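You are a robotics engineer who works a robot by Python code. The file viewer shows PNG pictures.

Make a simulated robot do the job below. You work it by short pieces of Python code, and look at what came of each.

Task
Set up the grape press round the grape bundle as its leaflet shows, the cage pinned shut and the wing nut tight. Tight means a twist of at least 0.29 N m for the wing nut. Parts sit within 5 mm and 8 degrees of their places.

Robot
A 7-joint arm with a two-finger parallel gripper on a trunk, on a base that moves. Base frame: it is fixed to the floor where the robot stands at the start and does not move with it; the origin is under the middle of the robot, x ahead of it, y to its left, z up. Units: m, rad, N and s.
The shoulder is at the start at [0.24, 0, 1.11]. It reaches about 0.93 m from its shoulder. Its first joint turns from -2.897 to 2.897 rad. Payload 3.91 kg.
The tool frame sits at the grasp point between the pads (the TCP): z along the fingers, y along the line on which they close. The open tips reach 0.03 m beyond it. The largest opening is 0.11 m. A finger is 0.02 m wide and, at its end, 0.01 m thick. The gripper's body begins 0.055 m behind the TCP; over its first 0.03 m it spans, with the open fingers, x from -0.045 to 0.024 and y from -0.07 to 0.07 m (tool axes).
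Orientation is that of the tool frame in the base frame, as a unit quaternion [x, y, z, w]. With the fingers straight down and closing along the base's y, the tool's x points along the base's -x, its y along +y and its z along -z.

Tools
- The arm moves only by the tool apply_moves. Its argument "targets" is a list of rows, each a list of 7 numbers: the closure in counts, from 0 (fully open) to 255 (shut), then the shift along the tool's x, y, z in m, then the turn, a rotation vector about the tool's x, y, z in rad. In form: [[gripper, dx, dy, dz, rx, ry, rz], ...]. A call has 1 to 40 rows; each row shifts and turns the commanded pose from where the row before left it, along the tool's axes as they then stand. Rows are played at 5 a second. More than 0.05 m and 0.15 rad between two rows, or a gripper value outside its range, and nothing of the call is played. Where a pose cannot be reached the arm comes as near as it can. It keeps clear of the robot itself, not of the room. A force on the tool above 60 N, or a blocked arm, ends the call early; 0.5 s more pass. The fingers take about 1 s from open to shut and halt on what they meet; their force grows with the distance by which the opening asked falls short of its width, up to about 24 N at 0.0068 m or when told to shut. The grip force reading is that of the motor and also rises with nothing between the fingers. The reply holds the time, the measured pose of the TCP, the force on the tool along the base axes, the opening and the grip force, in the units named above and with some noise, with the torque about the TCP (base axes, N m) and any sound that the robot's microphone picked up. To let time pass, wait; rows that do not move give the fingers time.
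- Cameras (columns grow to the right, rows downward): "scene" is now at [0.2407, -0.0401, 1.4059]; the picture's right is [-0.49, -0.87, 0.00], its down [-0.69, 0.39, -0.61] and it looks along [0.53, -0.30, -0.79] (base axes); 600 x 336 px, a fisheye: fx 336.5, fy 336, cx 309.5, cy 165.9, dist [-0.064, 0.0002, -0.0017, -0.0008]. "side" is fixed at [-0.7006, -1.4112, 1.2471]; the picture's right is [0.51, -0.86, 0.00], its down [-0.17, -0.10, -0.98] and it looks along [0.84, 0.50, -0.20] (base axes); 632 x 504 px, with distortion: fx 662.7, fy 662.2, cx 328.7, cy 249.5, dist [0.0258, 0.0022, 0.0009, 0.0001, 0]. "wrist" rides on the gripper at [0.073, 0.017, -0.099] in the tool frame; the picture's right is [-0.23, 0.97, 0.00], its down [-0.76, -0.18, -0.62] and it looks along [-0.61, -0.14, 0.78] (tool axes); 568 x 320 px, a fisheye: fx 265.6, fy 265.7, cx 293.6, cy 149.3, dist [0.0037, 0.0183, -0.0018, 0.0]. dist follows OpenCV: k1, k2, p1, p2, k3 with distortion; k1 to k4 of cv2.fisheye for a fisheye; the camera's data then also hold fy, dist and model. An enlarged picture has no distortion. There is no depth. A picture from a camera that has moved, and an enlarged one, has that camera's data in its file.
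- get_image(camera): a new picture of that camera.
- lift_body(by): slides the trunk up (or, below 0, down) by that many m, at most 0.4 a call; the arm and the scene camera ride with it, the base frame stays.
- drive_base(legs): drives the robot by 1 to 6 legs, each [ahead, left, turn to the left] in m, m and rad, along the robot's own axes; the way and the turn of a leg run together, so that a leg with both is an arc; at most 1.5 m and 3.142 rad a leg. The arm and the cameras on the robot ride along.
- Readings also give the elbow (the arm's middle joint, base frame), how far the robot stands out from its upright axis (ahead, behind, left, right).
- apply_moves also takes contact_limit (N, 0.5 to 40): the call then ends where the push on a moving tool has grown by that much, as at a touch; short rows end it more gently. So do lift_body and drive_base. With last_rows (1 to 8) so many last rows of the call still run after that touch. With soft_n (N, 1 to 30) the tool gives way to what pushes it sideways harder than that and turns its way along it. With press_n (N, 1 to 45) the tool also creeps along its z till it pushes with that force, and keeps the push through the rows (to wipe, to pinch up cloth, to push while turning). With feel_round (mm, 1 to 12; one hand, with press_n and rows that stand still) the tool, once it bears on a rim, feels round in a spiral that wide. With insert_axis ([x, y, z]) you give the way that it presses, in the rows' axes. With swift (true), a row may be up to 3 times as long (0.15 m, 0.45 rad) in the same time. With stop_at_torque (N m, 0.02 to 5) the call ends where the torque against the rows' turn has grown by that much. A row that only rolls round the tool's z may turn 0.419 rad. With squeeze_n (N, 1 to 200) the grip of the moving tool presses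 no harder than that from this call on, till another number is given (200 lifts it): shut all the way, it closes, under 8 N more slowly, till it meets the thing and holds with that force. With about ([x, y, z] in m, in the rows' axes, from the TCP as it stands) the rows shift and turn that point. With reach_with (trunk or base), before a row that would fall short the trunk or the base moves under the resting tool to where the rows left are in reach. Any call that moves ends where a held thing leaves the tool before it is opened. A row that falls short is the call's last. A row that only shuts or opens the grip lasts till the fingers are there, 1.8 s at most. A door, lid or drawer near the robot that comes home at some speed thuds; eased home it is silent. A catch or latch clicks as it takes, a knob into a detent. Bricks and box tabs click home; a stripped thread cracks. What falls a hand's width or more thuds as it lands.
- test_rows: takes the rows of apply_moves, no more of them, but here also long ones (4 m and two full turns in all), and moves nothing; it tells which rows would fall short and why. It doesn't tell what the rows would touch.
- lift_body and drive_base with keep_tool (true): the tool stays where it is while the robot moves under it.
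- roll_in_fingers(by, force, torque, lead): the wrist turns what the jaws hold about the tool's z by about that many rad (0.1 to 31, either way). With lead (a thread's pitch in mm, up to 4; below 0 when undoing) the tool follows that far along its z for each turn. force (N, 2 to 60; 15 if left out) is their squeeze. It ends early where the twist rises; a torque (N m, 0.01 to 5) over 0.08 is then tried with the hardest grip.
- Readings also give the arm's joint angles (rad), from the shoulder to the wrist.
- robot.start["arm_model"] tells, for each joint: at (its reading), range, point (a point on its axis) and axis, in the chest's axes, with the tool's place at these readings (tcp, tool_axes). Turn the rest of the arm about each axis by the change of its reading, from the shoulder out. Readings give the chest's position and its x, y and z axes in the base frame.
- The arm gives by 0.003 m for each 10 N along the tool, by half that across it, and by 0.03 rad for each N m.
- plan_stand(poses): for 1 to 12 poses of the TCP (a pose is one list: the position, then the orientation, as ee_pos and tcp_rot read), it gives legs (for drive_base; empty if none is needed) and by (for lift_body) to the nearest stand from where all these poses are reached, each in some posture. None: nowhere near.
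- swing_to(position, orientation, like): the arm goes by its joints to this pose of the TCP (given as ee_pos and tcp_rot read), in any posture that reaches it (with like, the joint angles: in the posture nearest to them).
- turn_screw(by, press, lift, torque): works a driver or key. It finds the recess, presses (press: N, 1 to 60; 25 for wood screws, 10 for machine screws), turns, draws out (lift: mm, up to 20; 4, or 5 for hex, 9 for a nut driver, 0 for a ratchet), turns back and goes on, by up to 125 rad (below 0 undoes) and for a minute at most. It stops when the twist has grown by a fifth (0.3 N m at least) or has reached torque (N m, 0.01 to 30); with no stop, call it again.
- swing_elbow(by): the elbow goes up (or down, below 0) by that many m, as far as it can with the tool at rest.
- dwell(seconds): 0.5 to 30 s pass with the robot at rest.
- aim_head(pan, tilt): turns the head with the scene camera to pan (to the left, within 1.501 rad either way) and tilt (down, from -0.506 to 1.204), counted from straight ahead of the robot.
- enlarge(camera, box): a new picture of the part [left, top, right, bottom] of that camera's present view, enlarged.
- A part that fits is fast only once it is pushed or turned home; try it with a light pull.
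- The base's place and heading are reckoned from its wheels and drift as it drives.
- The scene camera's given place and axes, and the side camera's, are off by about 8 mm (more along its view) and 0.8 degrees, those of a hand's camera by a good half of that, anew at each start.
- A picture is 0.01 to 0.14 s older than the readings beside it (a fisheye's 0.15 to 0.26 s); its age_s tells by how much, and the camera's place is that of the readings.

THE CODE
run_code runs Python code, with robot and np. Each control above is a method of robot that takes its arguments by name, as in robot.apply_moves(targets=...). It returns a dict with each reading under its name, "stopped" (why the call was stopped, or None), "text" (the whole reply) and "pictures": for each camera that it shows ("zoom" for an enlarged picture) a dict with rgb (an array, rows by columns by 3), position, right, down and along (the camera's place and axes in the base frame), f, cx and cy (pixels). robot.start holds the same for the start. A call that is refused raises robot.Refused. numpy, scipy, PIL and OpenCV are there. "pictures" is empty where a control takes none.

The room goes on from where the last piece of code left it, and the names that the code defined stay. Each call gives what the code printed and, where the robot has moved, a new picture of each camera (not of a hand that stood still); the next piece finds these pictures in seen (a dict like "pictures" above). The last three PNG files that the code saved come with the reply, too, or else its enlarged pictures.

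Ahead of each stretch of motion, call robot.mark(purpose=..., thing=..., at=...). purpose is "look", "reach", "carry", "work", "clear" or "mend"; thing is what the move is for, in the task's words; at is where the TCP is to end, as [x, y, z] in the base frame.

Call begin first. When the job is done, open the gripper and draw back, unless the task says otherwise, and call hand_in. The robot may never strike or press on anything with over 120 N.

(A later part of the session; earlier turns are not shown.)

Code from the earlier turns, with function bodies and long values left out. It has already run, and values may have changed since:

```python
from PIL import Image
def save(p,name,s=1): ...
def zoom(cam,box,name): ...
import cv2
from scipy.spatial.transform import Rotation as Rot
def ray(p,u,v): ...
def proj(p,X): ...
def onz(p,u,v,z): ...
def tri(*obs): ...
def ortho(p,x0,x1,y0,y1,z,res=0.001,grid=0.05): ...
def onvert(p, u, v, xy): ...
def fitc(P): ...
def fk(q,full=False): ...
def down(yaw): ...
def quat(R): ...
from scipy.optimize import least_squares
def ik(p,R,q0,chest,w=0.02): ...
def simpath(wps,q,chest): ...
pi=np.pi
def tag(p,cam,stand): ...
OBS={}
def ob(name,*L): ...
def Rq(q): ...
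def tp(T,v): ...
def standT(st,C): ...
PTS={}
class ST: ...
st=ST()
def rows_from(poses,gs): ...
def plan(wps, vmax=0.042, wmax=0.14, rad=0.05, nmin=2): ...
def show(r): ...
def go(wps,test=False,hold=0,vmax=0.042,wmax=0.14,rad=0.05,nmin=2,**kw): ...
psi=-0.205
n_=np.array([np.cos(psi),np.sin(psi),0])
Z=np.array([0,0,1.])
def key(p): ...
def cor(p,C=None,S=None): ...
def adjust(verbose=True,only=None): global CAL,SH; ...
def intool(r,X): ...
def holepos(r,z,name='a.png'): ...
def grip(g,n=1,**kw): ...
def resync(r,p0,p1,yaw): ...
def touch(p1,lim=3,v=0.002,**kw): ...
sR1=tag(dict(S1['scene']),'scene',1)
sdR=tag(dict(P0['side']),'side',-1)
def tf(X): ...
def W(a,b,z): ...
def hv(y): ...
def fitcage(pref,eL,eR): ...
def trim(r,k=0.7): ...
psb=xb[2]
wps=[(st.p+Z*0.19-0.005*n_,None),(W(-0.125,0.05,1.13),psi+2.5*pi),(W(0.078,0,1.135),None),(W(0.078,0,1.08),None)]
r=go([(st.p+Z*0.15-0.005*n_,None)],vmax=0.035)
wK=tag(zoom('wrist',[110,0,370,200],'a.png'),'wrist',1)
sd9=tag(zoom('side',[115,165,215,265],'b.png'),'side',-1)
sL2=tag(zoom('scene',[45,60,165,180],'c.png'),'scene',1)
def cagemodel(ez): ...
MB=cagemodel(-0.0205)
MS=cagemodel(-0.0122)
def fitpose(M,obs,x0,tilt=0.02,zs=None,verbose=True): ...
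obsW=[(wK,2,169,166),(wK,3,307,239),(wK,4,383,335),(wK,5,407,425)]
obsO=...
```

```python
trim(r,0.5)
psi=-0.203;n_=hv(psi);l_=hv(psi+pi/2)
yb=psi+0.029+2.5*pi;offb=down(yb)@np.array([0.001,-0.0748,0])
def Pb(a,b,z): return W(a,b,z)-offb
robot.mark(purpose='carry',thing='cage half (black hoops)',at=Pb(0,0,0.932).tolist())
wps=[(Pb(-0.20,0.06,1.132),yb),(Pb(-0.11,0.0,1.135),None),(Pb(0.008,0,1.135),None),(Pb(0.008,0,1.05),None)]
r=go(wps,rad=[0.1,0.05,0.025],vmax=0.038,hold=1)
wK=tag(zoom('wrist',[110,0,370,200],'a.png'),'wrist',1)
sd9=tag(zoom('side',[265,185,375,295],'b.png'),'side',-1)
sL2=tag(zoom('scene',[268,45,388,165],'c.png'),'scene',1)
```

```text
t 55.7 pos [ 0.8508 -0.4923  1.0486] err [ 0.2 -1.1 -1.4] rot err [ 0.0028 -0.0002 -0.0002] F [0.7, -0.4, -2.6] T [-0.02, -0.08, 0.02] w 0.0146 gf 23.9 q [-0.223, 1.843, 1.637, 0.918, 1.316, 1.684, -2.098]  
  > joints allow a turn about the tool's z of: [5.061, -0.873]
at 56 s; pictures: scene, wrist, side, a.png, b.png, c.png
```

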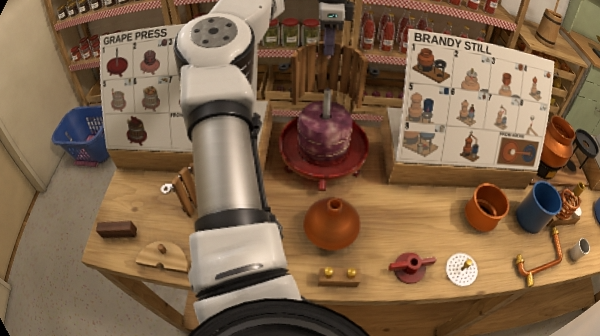

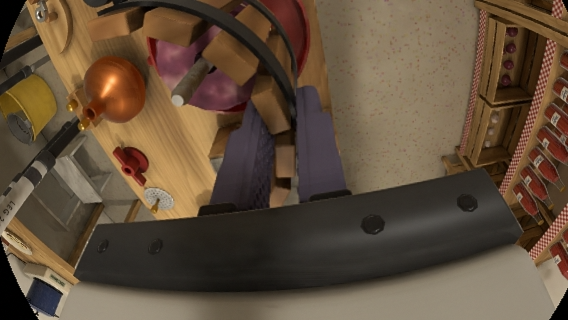

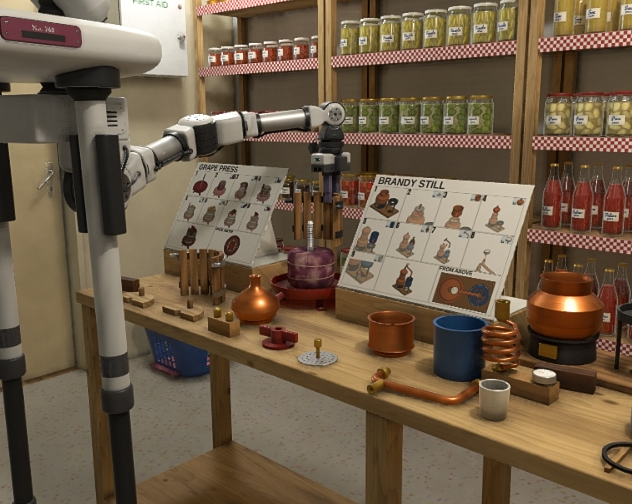

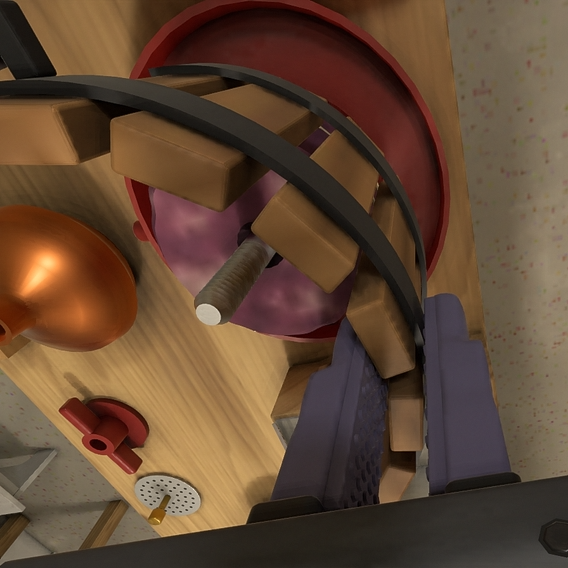

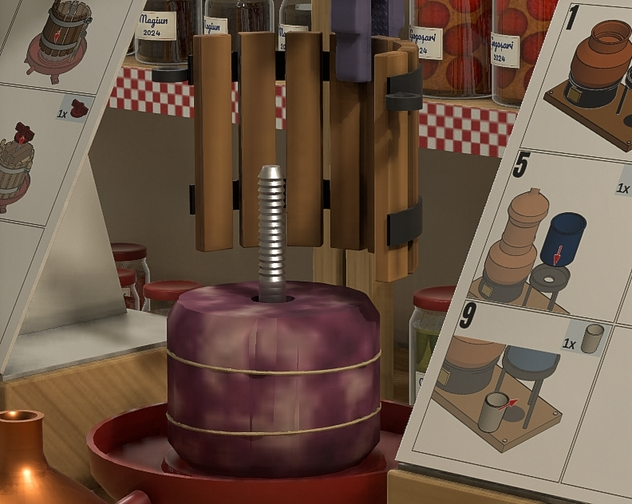

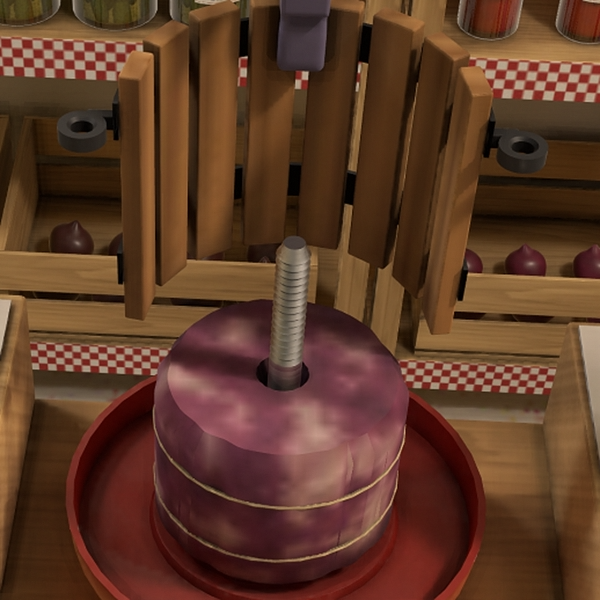

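```python
ob('sptop',(wK,208,314),(sd9,270,166),(sL2,294,242));ob('nut',(wK,97,445));ob('sieveknob',(wK,155,520))
adjust(only=['sptop','spbase','nut','spout'])
obsW=[(wK,2,169,166),(wK,3,307,239),(wK,4,383,335),(wK,5,407,425)]
obsO=[(sL2,1,136,62),(sL2,8,474,78),(sL2,'L',81,124),(sL2,'R',522,145),(sd9,1,212,34),(sd9,2,257,33),(sd9,'R',405,95),(sd9,8,391,53),(sd9,'L',171,72)]
for o,zs in((obsO,None),(obsW+obsO,None)):
    x=fitpose(MB,o,[0.777,-0.477,1.043,psi],zs=zs);print(intool(r,x[:3]),x[3]-psi,tf(x[:3]),tf(PTS['sptop']))
```

```text
nut [ 0.4329 -0.6057  0.7962] [0.6 0.6 0.9] sc0.3 si0.3 wr0.2 wr0.6 wr0.3 sc1.0 si0.2 wr0.5 wr0.6 wr1.3
sptop [ 0.7691 -0.475   0.9774] [0.9 0.7 1.1] wr0.3 si0.1 sc0.4 sc0.4 si0.6 sc0.1
spbase [ 0.7687 -0.4755  0.8046] [1.4 0.9 1.4] si0.5 sc0.4
spout [ 0.6425 -0.4496  0.7929] [1.  0.7 1.3] sc1.5 wr0.9 wr0.9 sc0.6 sc0.4
[[-1.2, -0.4], [1.0, -1.2], [-0.8, 0.9], [-4.9, -3.2], [-4.0, -0.9], [1.7, -5.5], [5.9, 0.2], [-2.8, -0.7], [-0.2, -2.8], [-3.0, -0.7], [-7.0, 0.2], [-3.3, -0.8], [0.5, 0.2]]
{'wrist': array([ 0.0036,  0.0001,  0.0061, -0.0092,  0.0032, -0.0005]), 'scene': array([-0.    ,  0.0023, -0.0032, -0.0032,  0.0149, -0.0153]), 'side': array([ 0.0042, -0.0021,  0.0031,  0.0055, -0.0071, -0.0001]), 0: array([-0.0017,  0.0005,  0.0034]), 2: array([ 0., -0., -0.])}
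pose [ 0.7803 -0.4768  1.0457 -0.2027 -0.0059 -0.0032] res [1.2 0.8 0.3 0.7 0.9 0.3 0.3 0.4 2. ]
[ 0.003  -0.0721  0.0029] 0.00026047477112611794 [0.011  0.0011 1.0457] [-0.0003  0.0006  0.9774]
pose [ 0.7796 -0.477   1.046  -0.2024 -0.0063 -0.0089] res [2.4 1.1 0.8 1.4 1.2 1.1 0.6 0.3 0.5 0.7 0.5 0.3 2.2]
[ 0.0027 -0.0728  0.0027] 0.0005568083104499355 [0.0103 0.0008 1.046 ] [-0.0003  0.0006  0.9774]
at 56 s; pictures: none, as the robot has not moved
```

```python
p_h=st.p.copy()
def at(p,da,db,z): q=p+da*n_+db*l_;q=q.copy();q[2]=z;return q
r=go([(at(p_h,-0.0075,-0.0003,0.945),None)],vmax=0.025)
r=touch(at(p_h,-0.0108,-0.0003,0.926),3,0.003)
wK=tag(zoom('wrist',[110,0,370,200],'a.png'),'wrist',1)
sd9=tag(zoom('side',[260,205,370,315],'b.png'),'side',-1)
sL2=tag(zoom('scene',[268,75,388,195],'c.png'),'scene',1)
```

```text
t 57.4 pos [ 0.843  -0.4913  0.9452] err [-0.2 -1.3  0.2] rot err [ 0.0028 -0.0002 -0.0002] F [0.5, 0.6, -2.9] T [0.02, -0.11, -0.04] w 0.0146 gf 24.0 q [-0.283, 1.719, 1.702, 1.068, 1.379, 1.529, -2.169]  
  > joints allow a turn about the tool's z of: [5.061, -0.873]
t 59.3 pos [ 0.842  -0.49    0.9329] err [ 2.  -0.6  6.9] rot err [ 0.0028 -0.0002 -0.0002] F [-0.4, 0.4, -2.5] T [-0.01, -0.1, -0.04] w 0.0146 gf 24.4 q [-0.293, 1.707, 1.712, 1.089, 1.388, 1.51, -2.178] STOP stopped in row 7: the force on the tool changed by as much as was asked; the commanded pose now lies on the row's line, as far along as the tool got
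  > joints allow a turn about the tool's z of: [5.061, -0.873]
  > stopped in row 7: the force on the tool changed by as much as was asked; the commanded pose now lies on the row's line, as far along as the tool got
at 59 s; pictures: scene, wrist, side, a.png, b.png, c.png
```

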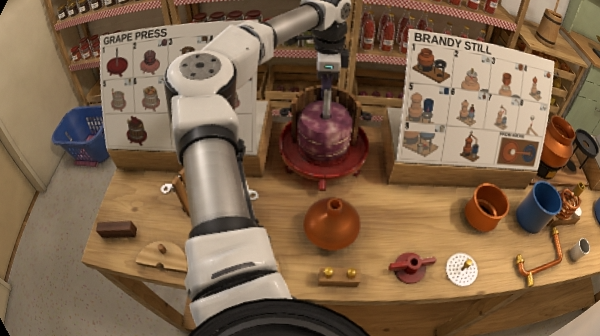

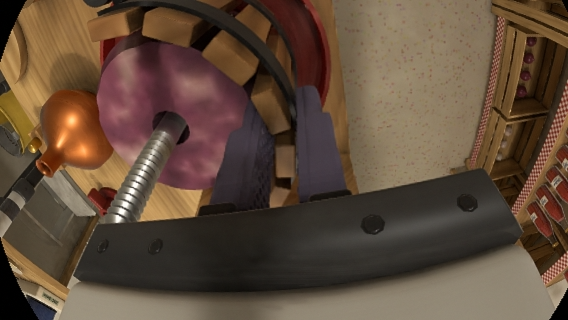

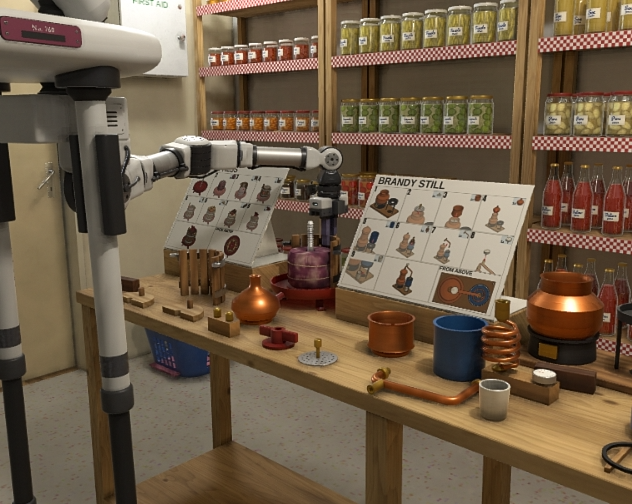

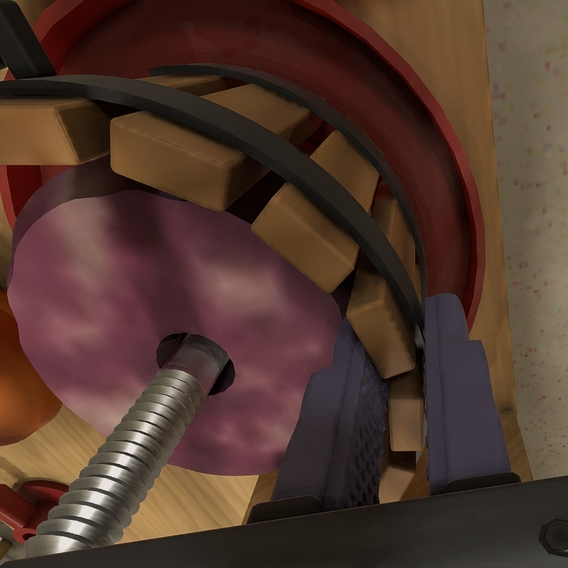

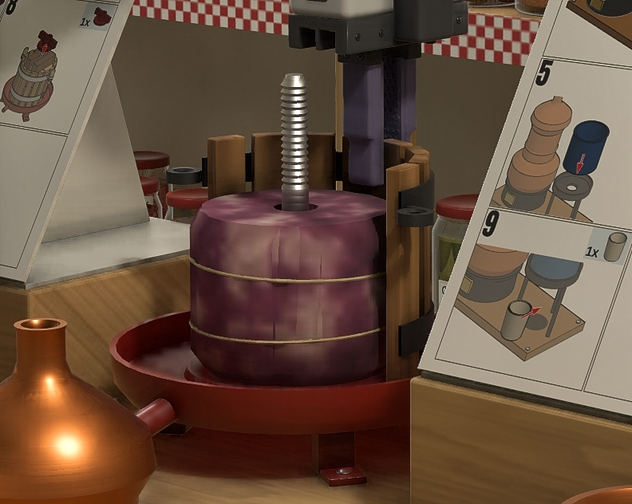

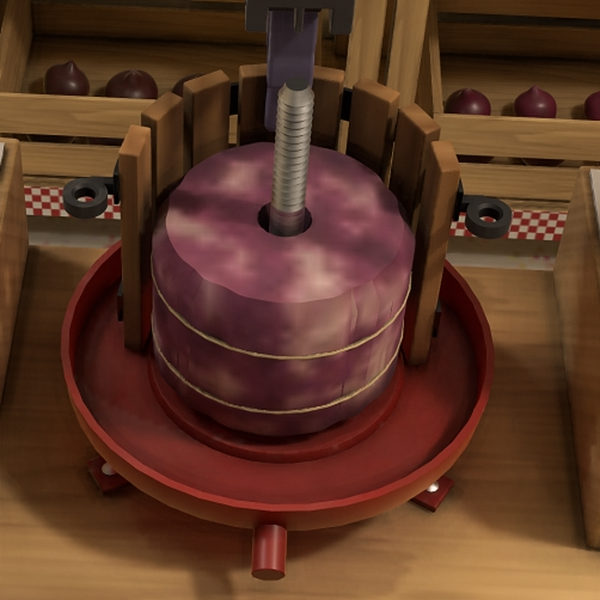

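```python
obsO=[(sL2,1,135,138),(sL2,8,444,153),(sL2,2,163,105),(sL2,3,207,80),(sL2,6,376,89),(sL2,7,419,117),(sL2,'L',85,193),(sL2,'R',488,212),(sd9,1,227,137),(sd9,2,272,134),(sd9,'R',416,210),(sd9,8,404,166),(sd9,'L',184,171)]
x=fitpose(MB,obsO,[0.77,-0.476,0.93,psi]);print(intool(r,x[:3]),x[3]-psi,tf(x[:3]))
print('spindle',tf(tri((cor(sL2),296,86),(cor(sd9),292,75))[0]))
for u,v in[(133,350),(418,366)]:
    print([tf(onz(cor(sL2),u,v,z)) for z in(0.797,0.80)])
```

```text
pose [ 0.7705 -0.4753  0.9293 -0.202  -0.0023  0.0081] res [0.4 0.6 0.5 0.1 0.4 0.3 1.1 0.7 0.7 1.1 0.4 0.5 0.5]
[ 0.0021 -0.073   0.0037] 0.001040259397438792 [0.0011 0.0007 0.9293]
spindle [-0.0019  0.0005  0.9767]
[array([0.0052, 0.0741, 0.797 ]), array([0.0024, 0.0738, 0.8   ])]
[array([ 0.0049, -0.0746,  0.797 ]), array([ 0.0021, -0.0741,  0.8   ])]
at 59 s; pictures: none, as the robot has not moved
```

```python
r=go([(at(st.p,-0.0015,0,st.p[2]-0.001),None)],vmax=0.002)
robot.mark(purpose='clear',thing='cage half (black hoops)',at=at(st.p,0,0,1.0).tolist())
r=grip(190,1)
d=PTS['sL']-PTS['sR'];pss=np.arctan2(d[1],d[0])-pi/2;cs=(PTS['sL']+PTS['sR'])/2
Gs=np.r_[cs[:2],0]+0.0743*hv(pss);print(pss,Gs,tf(Gs))
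robot.mark(purpose='reach',thing='cage half (silver hoops)',at=(Gs+Z*0.894).tolist())
wps=[(at(st.p,0,0,1.03),None,185),(W(-0.10,0.06,1.03),None,170),(Gs+Z*1.0,pss+2.5*pi,160),(Gs+Z*0.945,None,160)]
r=go(wps,rad=[0.04,0.08,0.04],hold=2);rI=r
wI=tag(zoom('wrist',[110,0,370,200],'a.png'),'wrist',1)
sK=tag(zoom('scene',[268,75,388,195],'b.png'),'scene',1)
sL=tag(zoom('scene',[155,125,275,245],'c.png'),'scene',1)
```

```text
t 60.0 pos [ 0.8405 -0.49    0.9332] err [ 0.8 -0.7  1.1] rot err [ 0.0026 -0.0031  0.0027] F [0.9, -0.7, 0.4] T [-0.02, -0.18, 0.0] w 0.0146 gf 23.6 q [-0.298, 1.707, 1.71, 1.101, 1.389, 1.506, -2.185]  
  > joints allow a turn about the tool's z of: [5.061, -0.873]
t 60.8 pos [ 0.8377 -0.4888  0.9312] err [-2.   0.5 -0.9] rot err [ 0.0026 -0.0031  0.0027] F [-0.4, -0.7, 0.6] T [0.01, -0.01, 0.02] w 0.0286 gf 0.1 q [-0.302, 1.705, 1.712, 1.108, 1.389, 1.503, -2.189]  
  > mean force: [1.0, 0.0, 0.8]
  > joints allow a turn about the tool's z of: [5.061, -0.873]
-0.192703541499184 [ 0.6826 -0.2219  0.    ] [-0.136   0.2312  0.    ]
t 64.1 pos [ 0.6835 -0.2214  0.9455] err [0.9 0.5 0.5] rot err [-0.0028  0.0003 -0.0027] F [0.0, -1.2, -0.1] T [0.02, -0.03, 0.02] w 0.0402 gf 0.0 q [-1.157, 1.766, 1.613, 1.852, 1.393, 1.477, -2.058]  
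  > mean force: [0.31, 0.27, -0.11]
  > joints allow a turn about the tool's z of: [5.061, -1.047]
at 64 s; pictures: scene, wrist, side, a.png, b.png, c.png
```

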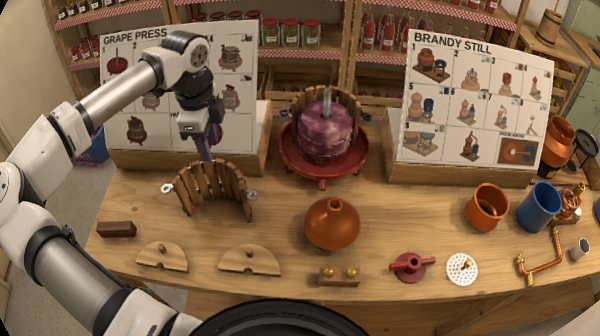

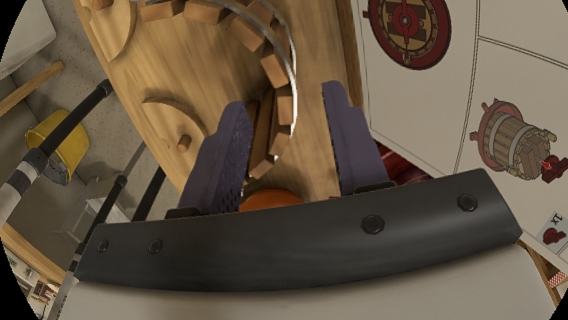

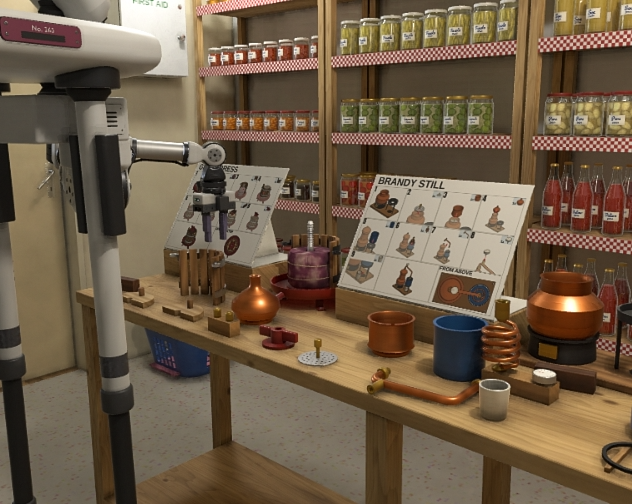

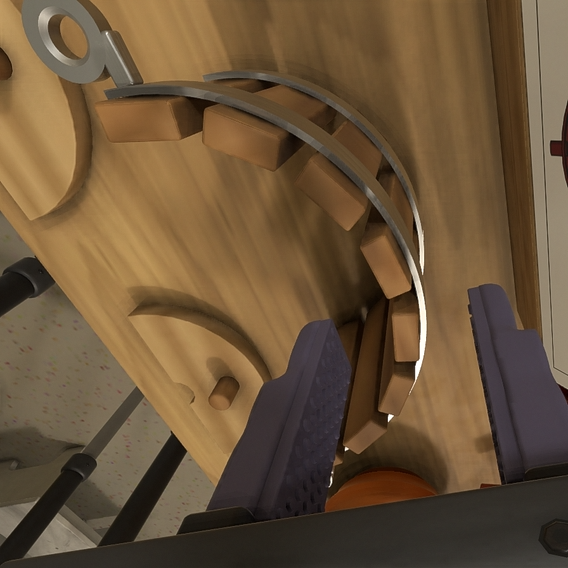

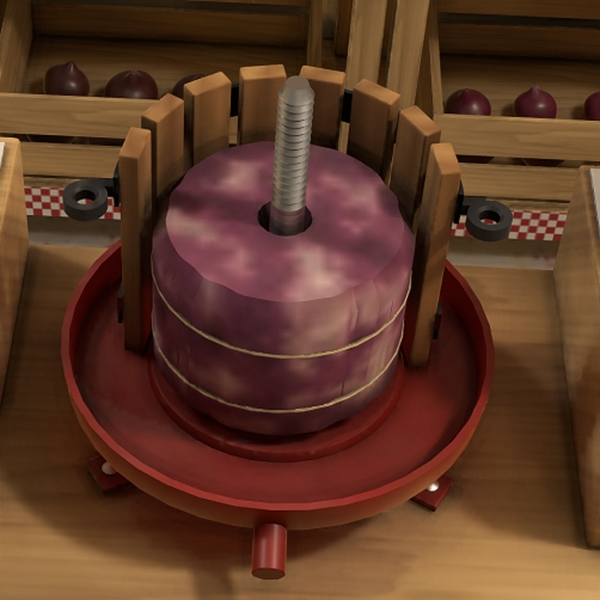

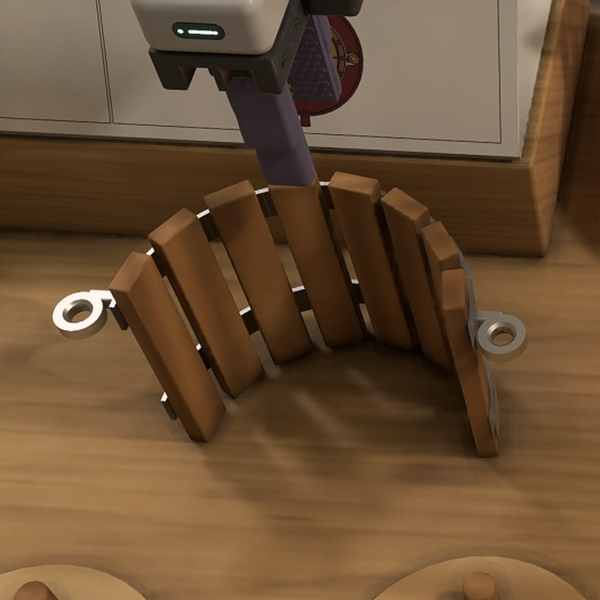

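```python
obs=[(wI,1,138,120),(wI,2,244,137),(wI,3,331,191),(wI,4,386,260),(wI,5,406,330),(wI,6,398,393),(sL,1,128,272),(sL,2,172,228),(sL,3,229,194),(sL,5,356,183),(sL,6,405,203),(sL,7,440,241),(sL,8,455,289),(sL,'L',78,309),(sL,'R',501,333)]
xs=fitpose(MS,obs,[0.61,-0.207,0.888,pss],tilt=0.003)
xk=fitpose(MB,[(sK,1,135,141),(sK,8,444,157),(sK,2,163,107),(sK,3,207,83),(sK,4,262,72),(sK,5,322,73),(sK,6,376,91),(sK,7,419,120),(sK,'L',86,195),(sK,'R',488,215)],[0.77,-0.476,0.927,psi],tilt=0.003,zs=0.0005);print(tf(xk[:3]),tf(onz(cor(sK),296,81,0.9774)))
wL=tag(zoom('wrist',[350,0,460,80],'a.png'),'wrist',1)
ob('k2',(wI,219,401))
A,Bq,Cq=[tri((cor(sR1),*a),(cor(sdR),*b))[0] for a,b in [((257,20),(288,168)),((99,37),(198,162)),((258,152),(246,265))]]
up=n_*np.sin(np.radians(31.5))+Z*np.cos(np.radians(31.5));print((A-Cq)/np.linalg.norm(A-Cq),up)
def onplane(p,u,v,P,N):
    o,d=ray(p,u,v);return o+d*((P-o)@N)/(d@N)
N=np.cross(l_,up);c0=onplane(cor(tag(dict(seen['wrist']),'wrist',1)),406,20,A,N)
g=np.linspace(-0.045,0.045,720);U,V=np.meshgrid(g,g)
uv=proj(cor(wL),(c0-U[...,None]*l_-V[...,None]*up).reshape(-1,3)).reshape(720,720,2).astype(np.float32)
im=cv2.remap(wL['rgb'].astype(np.uint8),uv[...,0],uv[...,1],cv2.INTER_CUBIC)
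Image.fromarray(np.clip(im*1.7,0,255).astype(np.uint8)).save('b.png')
```

```text
pose [ 0.6082 -0.2087  0.8885 -0.195   0.0008  0.0004] res [2.  1.7 0.2 2.  2.4 0.7 1.3 0.8 0.5 1.4 0.3 0.4 0.4 1.5 0.8]
pose [ 0.7697 -0.4753  0.927  -0.2001 -0.0001 -0.    ] res [0.5 0.5 0.3 0.2 0.4 0.7 0.1 0.1 0.6 0.4]
[0.0003 0.0004 0.927 ] [-0.0004  0.0006  0.9774]
[ 0.5302 -0.0894  0.8431] [ 0.5118 -0.1053  0.8526]
at 64 s; pictures: a.png, b.png
```

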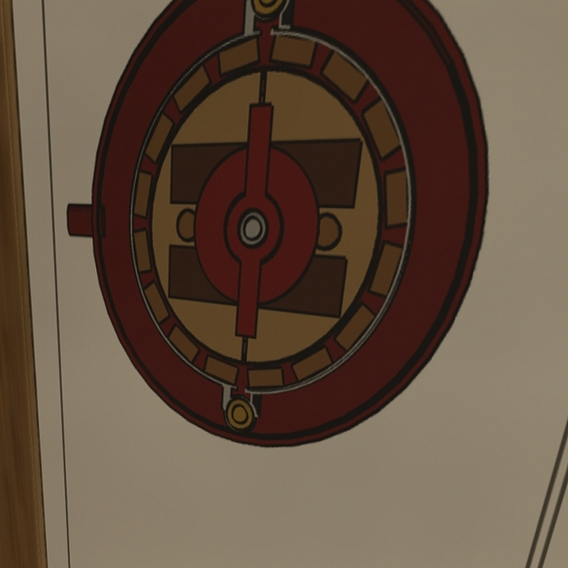

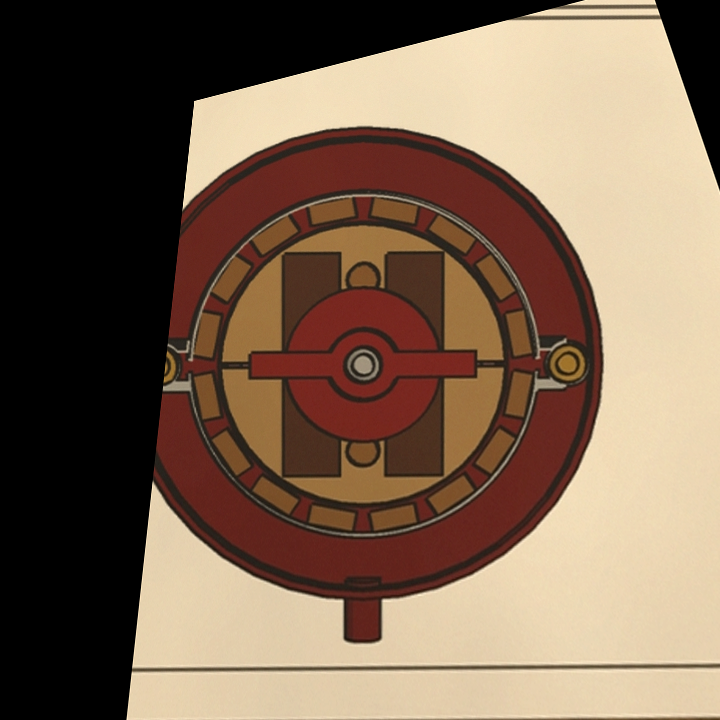

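```python
trim(rI,0.5)
pss=xs[3];Gs=np.r_[xs[:2],0]+0.0745*hv(pss)
r=go([(Gs+Z*0.894,pss+2.5*pi,190)],vmax=0.025)
r=grip(255,2)
robot.mark(purpose='carry',thing='cage half (silver hoops)',at=W(-0.0745,0,0.932).tolist())
r=go([(st.p+Z*0.06-0.005*n_,None),(st.p+Z*0.14-0.04*n_,None)],vmax=0.035,rad=0.04)
wK=tag(zoom('wrist',[110,0,370,200],'a.png'),'wrist',1)
sd9=tag(zoom('side',[150,175,250,275],'b.png'),'side',-1)
sL2=tag(zoom('scene',[135,70,265,200],'c.png'),'scene',1)
```

```text
t 65.8 pos [ 0.6811 -0.2245  0.8942] err [-0.2 -1.4  0.2] rot err [ 0.0003  0.0028 -0.0004] F [0.2, -1.0, 0.5] T [0.01, -0.02, 0.0] w 0.0324 gf 0.0 q [-1.148, 1.686, 1.691, 1.868, 1.494, 1.426, -2.08]  
  > joints allow a turn about the tool's z of: [5.061, -0.873]
t 66.6 pos [ 0.6816 -0.2244  0.8941] err [ 0.3 -1.3  0.1] rot err [-0.0015 -0.0013 -0.0004] F [0.5, -0.4, 0.3] T [-0.02, -0.11, -0.05] w 0.0148 gf 24.5 q [-1.148, 1.684, 1.691, 1.868, 1.496, 1.422, -2.08]  
  > mean force: [0.02, 0.17, -0.13]
  > joints allow a turn about the tool's z of: [5.061, -0.873]
t 68.4 pos [ 0.6413 -0.2151  1.0335] err [-0.8 -0.  -0.5] rot err [ 0.      0.     -0.0004] F [0.4, 0.1, -3.2] T [-0.02, -0.09, 0.01] w 0.0148 gf 23.6 q [-1.276, 1.868, 1.436, 1.939, 1.244, 1.587, -2.061]  
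  > joints allow a turn about the tool's z of: [5.061, -0.873]
at 68 s; pictures: scene, wrist, side, a.png, b.png, c.png
```

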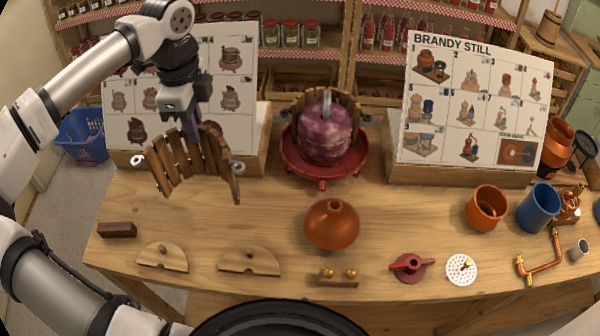

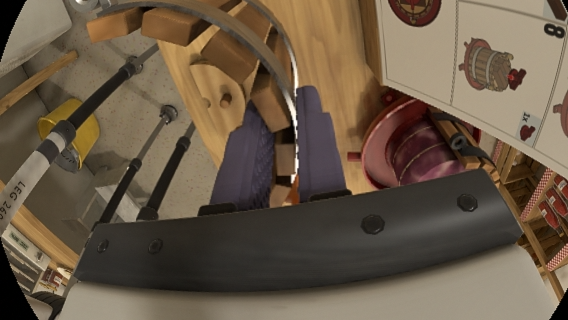

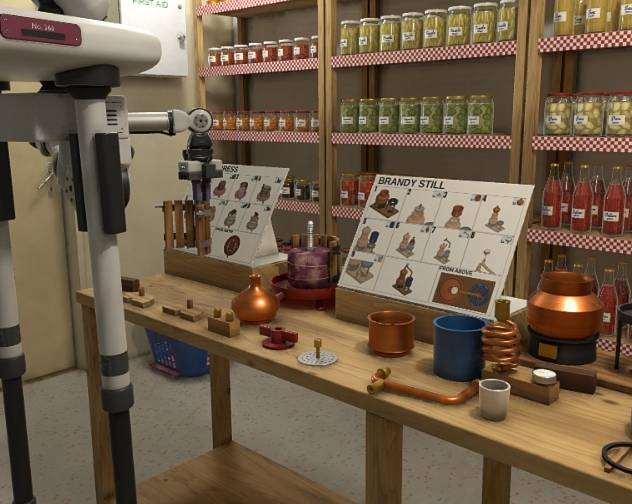

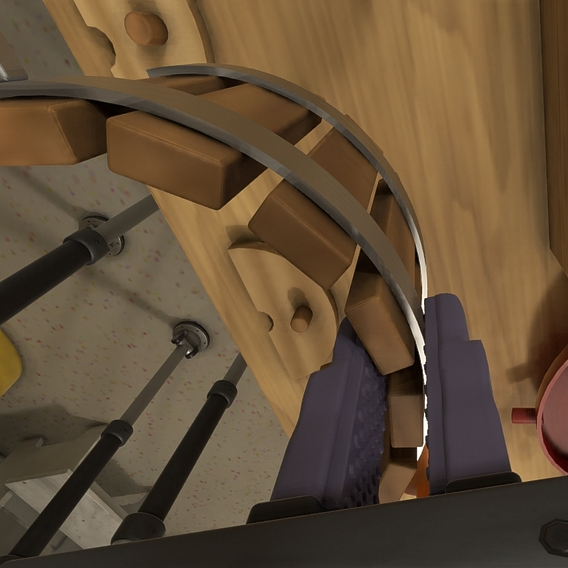

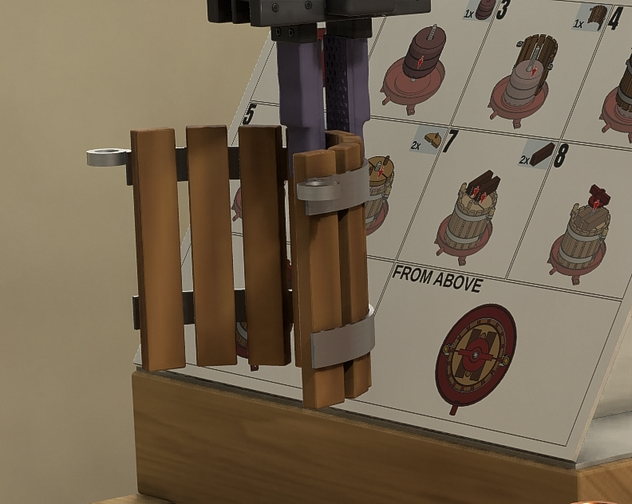

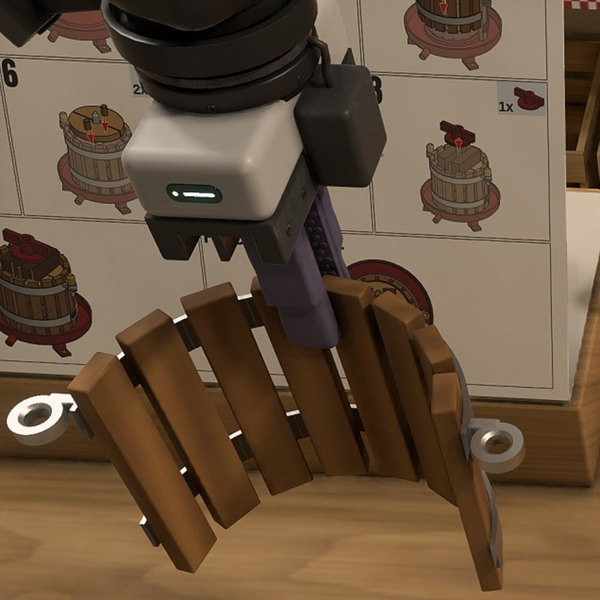

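```python
obs=[(wK,2,165,164),(wK,3,304,235),(wK,4,381,332),(wK,5,407,421),(sL2,1,93,373),(sL2,2,144,327),(sL2,3,208,296),(sL2,6,395,304),(sL2,8,446,393),(sL2,'L',35,413),(sL2,'R',496,439),(sd9,1,153,129),(sd9,2,206,126),(sd9,'R',320,181),(sd9,8,315,152),(sd9,'L',107,153)]
x=fitpose(MS,obs,[0.57,-0.2,1.028,pss]);it=intool(r,x[:3]);print(it,x[3]-pss)
trim(r,0.4)
ys=psi+0.002-(x[3]-pss)+1.5*pi;offs=down(ys)@np.array([it[0],it[1],0])
def Ps(a,b,z): return W(a,b,z)-offs
wps=[(Ps(-0.135,0.03,1.085),ys+0.35),(Ps(-0.016,0,1.08),ys),(Ps(-0.016,0,1.04),None)]
go(wps,rad=[0.08,0.025],test=True)
```

```text
pose [ 0.5689 -0.1999  1.0293 -0.2076 -0.0082 -0.0004] res [1.5 1.9 0.5 1.6 0.5 0.4 0.4 0.7 1.  1.4 1.  0.3 0.6 0.3 0.8 1.2]
[ 0.0009 -0.074   0.0042] -0.012607575838882362
26 every row is in reach
at 68 s; pictures: scene, wrist, side
```

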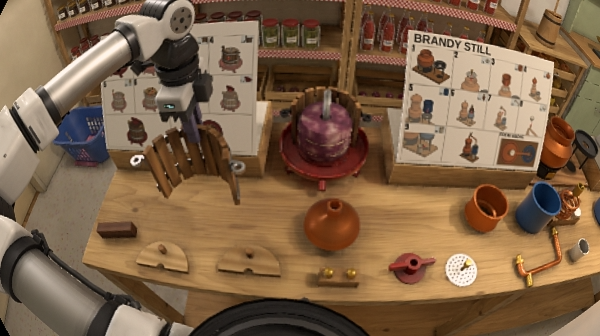

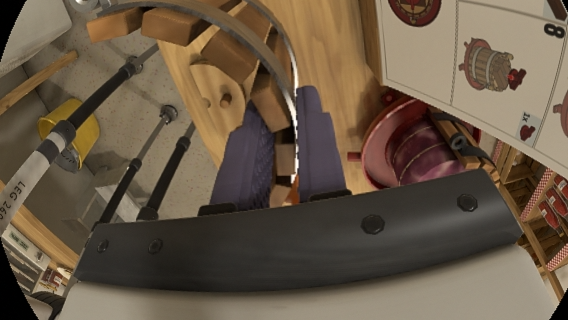

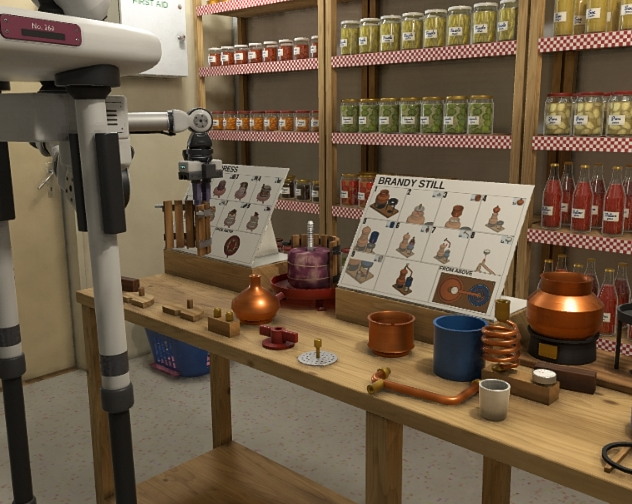

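```python
r=go(wps,rad=[0.08,0.025],vmax=0.035,hold=1)
wK=tag(zoom('wrist',[110,0,370,200],'a.png'),'wrist',1)
sd9=tag(zoom('side',[250,180,365,295],'b.png'),'side',-1)
sL2=tag(zoom('scene',[265,55,395,185],'c.png'),'scene',1)
```

```text
t 74.0 pos [ 0.6805 -0.4583  1.0399] err [-0.6 -0.5 -0.1] rot err [-0.0015 -0.0013 -0.0029] F [-0.4, -0.2, -4.2] T [0.05, 0.06, -0.01] w 0.0148 gf 24.2 q [-0.654, 1.77, 1.382, 1.784, 1.335, 1.709, 0.599]  
  > joints allow a turn about the tool's z of: [2.443, -3.665]
at 74 s; pictures: scene, wrist, side, a.png, b.png, c.png
```

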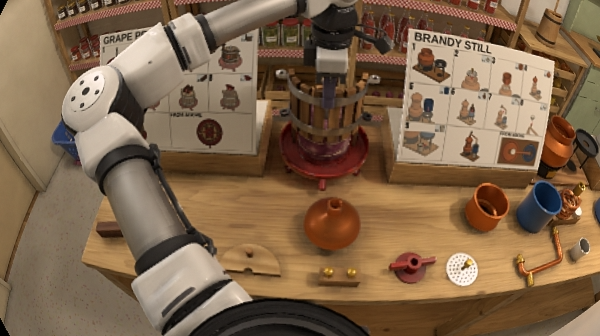

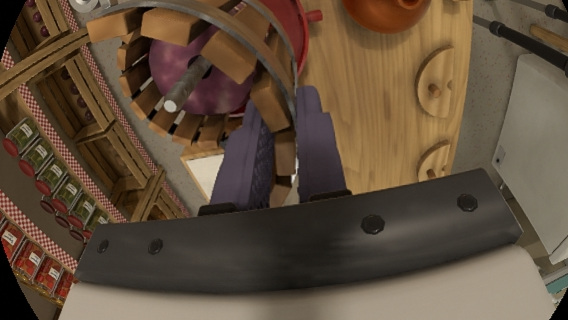

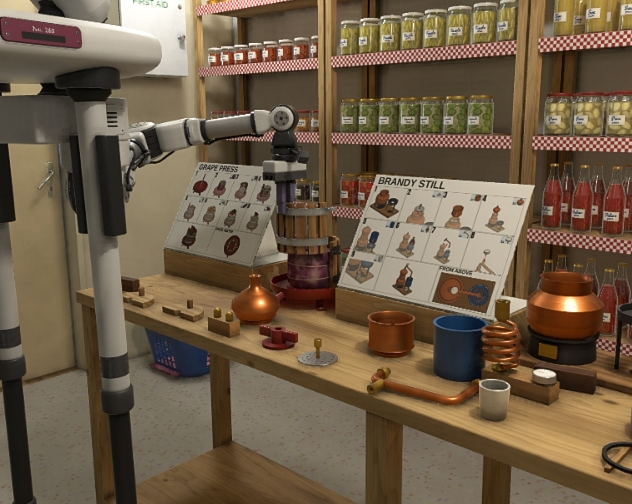

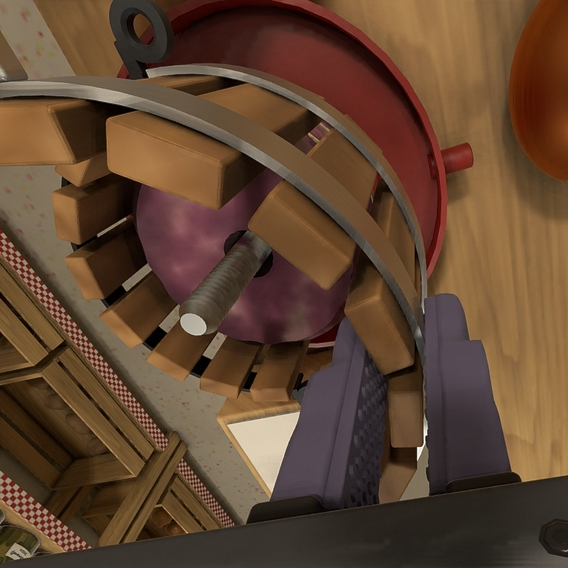

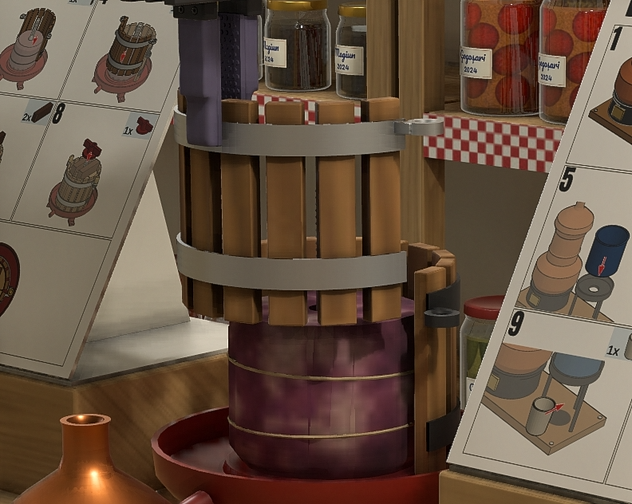

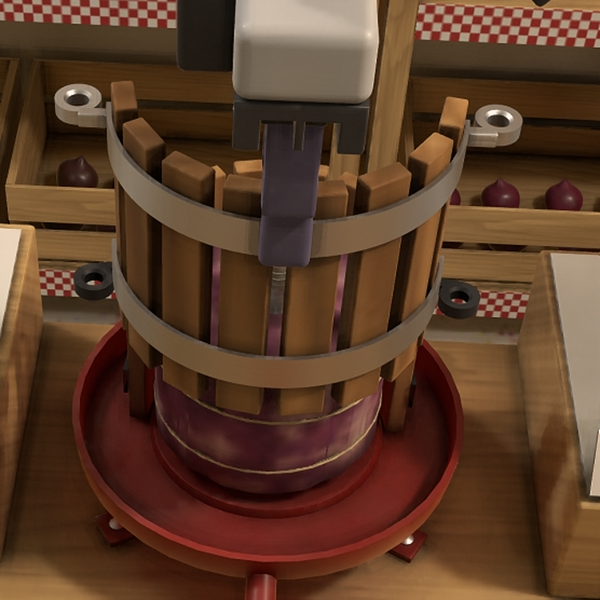

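```python
ob('sptop',(wK,193,324));ob('spout',(wK,466,155))
ob('eR',(wK,139,26),(sL2,459,294),(sd9,442,311),(sK,488,215))
ob('eL',(sL2,93,275),(sK,86,195))
OBS.pop('eL')
adjust(only=['sptop','eR'])
obs=[(wK,2,165,164),(wK,3,304,235),(wK,4,381,332),(wK,5,407,421),(sL2,1,455,110),(sL2,2,433,148),(sL2,3,385,176),(sL2,6,187,163),(sL2,7,143,133),(sL2,8,123,94),(sL2,'R',77,97),(sL2,'L',498,118),(sd9,'L',426,121),(sd9,1,381,99),(sd9,2,337,102),(sd9,3,285,103)]
x=fitpose(MS,obs,[0.754,-0.472,1.035,psi+pi]);print(intool(r,x[:3]),x[3]-pi-psi,tf(x[:3]))
xk=fitpose(MB,[(sL2,'L',93,275),(sL2,'R',459,294),(sd9,'R',442,311),(wK,'R',139,26),(wK,7,66,213),(wK,6,84,276),(wK,5,122,329),(wK,4,170,367),(wK,3,221,386)],[0.77,-0.476,0.927,psi],tilt=0.002);print(tf(xk[:3]),xk[3]-psi,tf(PTS['sptop']))
```

```text
sptop [ 0.7677 -0.476   0.9768] [0.7 0.5 1.1] wr0.3 si0.1 sc0.9 sc0.4 si0.6 sc0.0 wr1.0
eR [ 0.7463 -0.5675  0.9091] [1.  0.6 1.3] wr0.4 sc0.2 si0.8 sc0.1
[[-1.6, -0.2], [0.7, -1.1], [-0.6, 0.9], [-4.5, -6.3], [-3.6, -3.5], [0.9, -8.1], [5.2, -1.9], [-2.6, -1.1], [0.1, -3.3], [-2.5, -1.1], [-7.3, -0.6], [-3.6, -1.7], [-0.2, -0.4]]
{'wrist': array([ 0.0036,  0.0013,  0.0065, -0.007 ,  0.0035,  0.0007]), 'scene': array([ 0.0014,  0.0024, -0.0025, -0.0039,  0.0144, -0.0141]), 'side': array([ 0.0044, -0.003 ,  0.0064,  0.0045, -0.0074,  0.0013]), 0: array([-0.0016, -0.0003,  0.0043]), 2: array([-0., -0., -0.])}
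pose [ 0.7549 -0.472   1.0355  2.9396  0.0054 -0.0032] res [1.1 1.9 0.3 1.8 1.1 0.7 0.3 1.  0.4 0.2 0.3 0.5 0.3 0.3 0.8 1.1]
[-0.0007 -0.0756  0.0046] 0.000971668986296581 [-0.0148  0.0007  1.0355]
pose [ 0.7455 -0.4721  0.9484  0.0443  0.0003 -0.0001] res [15.1 16.6 18.9 23.2 16.7 10.9  5.5  1.7  8.8]
[-0.0241 -0.0013  0.9484] 0.24730331759105384 [-0.0015 -0.0007  0.9768]
at 74 s; pictures: none, as the robot has not moved
```

```python
xk=fitpose(MB,[(sL2,'L',93,275),(sL2,'R',459,294),(sd9,'R',442,311),(wK,'R',139,26),(wK,6,66,213),(wK,5,84,276),(wK,4,122,329),(wK,3,170,367),(wK,2,221,386)],[0.77,-0.476,0.927,psi],tilt=0.002);print(tf(xk[:3]),xk[3]-psi,tf(PTS['sptop']),tf(x[:3])-tf(xk[:3]))
```

```text
pose [ 0.7648 -0.476   0.9291 -0.2025 -0.      0.0001] res [1.  0.9 1.  1.2 3.3 1.5 0.3 1.2 1.9]
[-0.0044 -0.0012  0.9291] 0.0005350686355274636 [-0.0015 -0.0007  0.9768] [-0.0105  0.0019  0.1063]
at 74 s; pictures: none, as the robot has not moved
```

```python
p_h=st.p.copy()
r=go([(at(p_h,-0.001,-0.0008,0.9355),None),(at(p_h,0.006,-0.0008,0.9355),None)],vmax=0.022,rad=0.004,hold=1)
wK=tag(zoom('wrist',[40,0,260,60],'a.png'),'wrist',1)
sd9=tag(zoom('side',[260,205,370,315],'b.png'),'side',-1)
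sL2=tag(zoom('scene',[268,75,388,195],'c.png'),'scene',1)
```

```text
t 76.0 pos [ 0.6862 -0.4587  0.9361] err [-0.6  1.1  0.6] rot err [-0.0015 -0.0013 -0.0014] F [-0.2, 0.5, -2.9] T [-0.01, 0.1, 0.04] w 0.0148 gf 24.9 q [-0.654, 1.646, 1.546, 1.827, 1.491, 1.574, 0.586]  
  > joints allow a turn about the tool's z of: [2.269, -3.665]
at 76 s; pictures: scene, wrist, side, a.png, b.png, c.png
```

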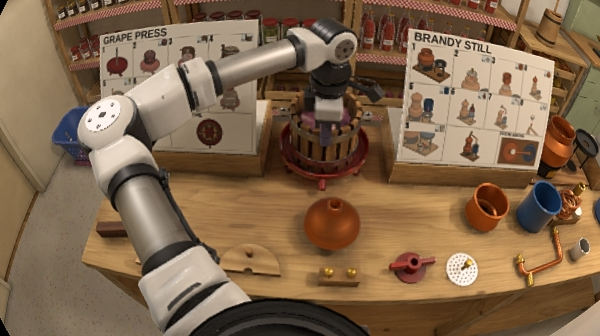

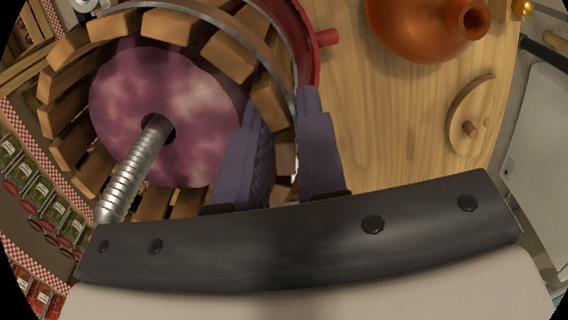

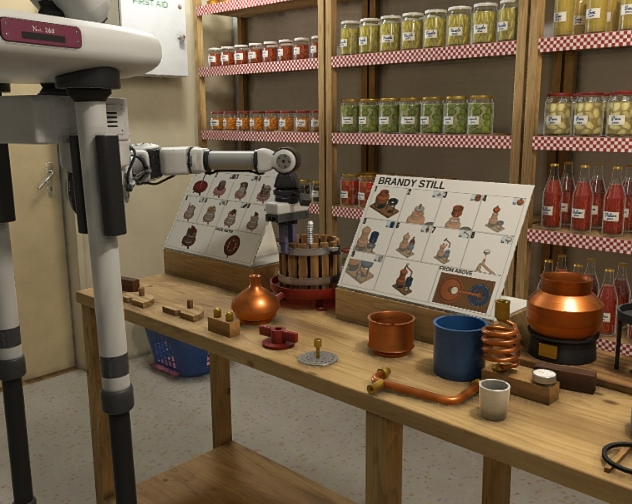

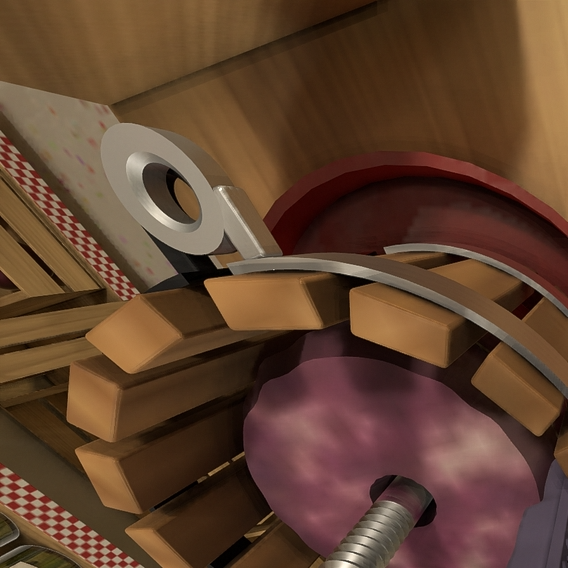

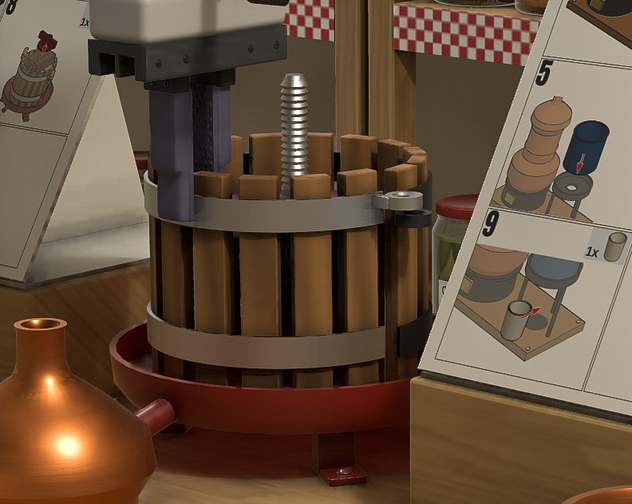

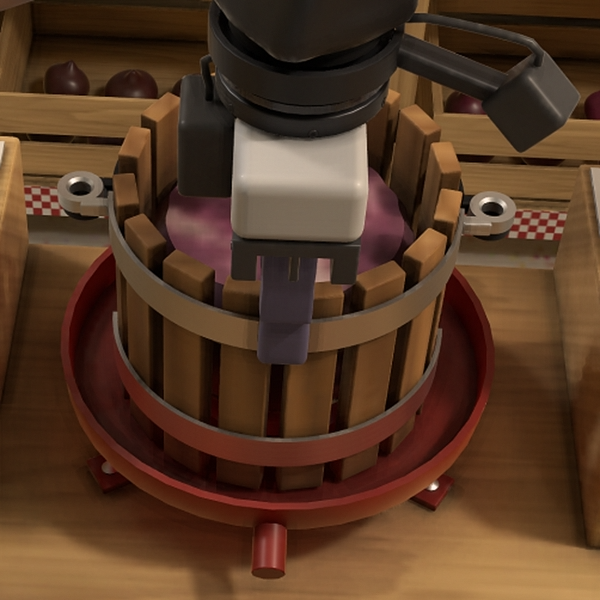

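```python
Xs,e=tri((cor(sL2),491,207),(cor(sd9),404,194),(cor(wK),164,191));print(tf(Xs),e)
Xs2,e=tri((cor(sL2),491,207),(cor(sd9),404,194));Xb2,e2=tri((cor(sL2),488,215),(cor(sd9),415,210));print(tf(Xs2),tf(Xb2),e,e2)
dz=Xs2[2]-Xb2[2]
for zb in (0.9075,):
  for dz in (0.011,0.012,0.013):
    print(dz,'L',tf(onz(cor(sL2),80,186,zb+dz))-tf(onz(cor(sL2),86,195,zb)),'R',tf(onz(cor(sL2),491,207,zb+dz))-tf(onz(cor(sL2),488,215,zb)))
sd10=tag(zoom('side',[305,225,365,285],'b.png'),'side',-1)
```

```text
[-0.0094 -0.094   0.9195] [0.0015, 0.0004, 0.0018]
[-0.0103 -0.0937  0.9191] [-0.003  -0.0948  0.9086] [0.0006, 0.0006] [0.0013, 0.0013]
0.011 L [-0.0065  0.0017  0.011 ] R [-0.0069  0.0008  0.011 ]
0.012 L [-0.0076  0.0015  0.012 ] R [-0.008  0.001  0.012]
0.013 L [-0.0087  0.0014  0.013 ] R [-0.0091  0.0012  0.013 ]
at 76 s; pictures: b.png
```

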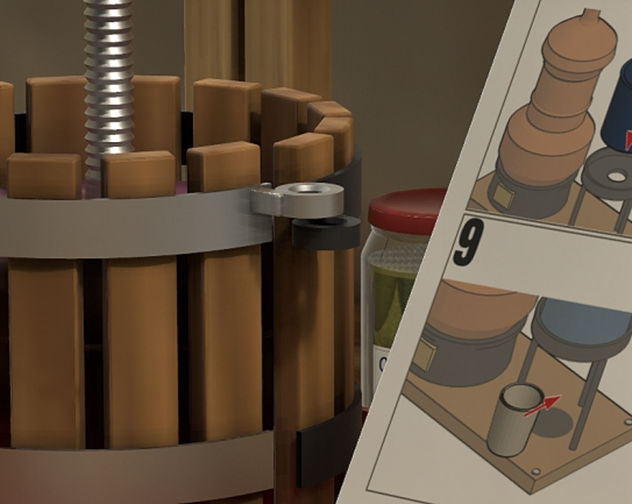

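```python
r=touch(at(st.p,0.0072,-0.0012,0.9345),4,0.004)
if not r['stopped']: r=touch(at(st.p,0,0,0.928),3,0.002)
wK=tag(zoom('wrist',[40,0,260,60],'a.png'),'wrist',1)
sd10=tag(zoom('side',[305,225,365,285],'b.png'),'side',-1)
sL2=tag(zoom('scene',[268,75,388,195],'c.png'),'scene',1)
```

```text
t 77.3 pos [ 0.6923 -0.4634  0.9352] err [-1.3 -1.   0.7] rot err [-0.0015 -0.0013 -0.0014] F [-0.7, 0.5, -2.5] T [0.04, 0.08, -0.02] w 0.0148 gf 23.9 q [-0.637, 1.644, 1.552, 1.801, 1.494, 1.573, 0.597]  
  > joints allow a turn about the tool's z of: [2.269, -3.665]
t 78.5 pos [ 0.6921 -0.4636  0.9348] err [-1.5 -1.2  6.8] rot err [-0.0015 -0.0013 -0.0014] F [0.0, -0.6, -2.4] T [0.03, 0.03, 0.01] w 0.0148 gf 23.6 q [-0.637, 1.644, 1.552, 1.801, 1.496, 1.571, 0.597] STOP stopped in row 4: the force on the tool changed by as much as was asked; the commanded pose now lies on the row's line, as far along as the tool got
  > joints allow a turn about the tool's z of: [2.269, -3.665]
  > stopped in row 4: the force on the tool changed by as much as was asked; the commanded pose now lies on the row's line, as far along as the tool got
at 79 s; pictures: scene, wrist, side, a.png, b.png, c.png
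```

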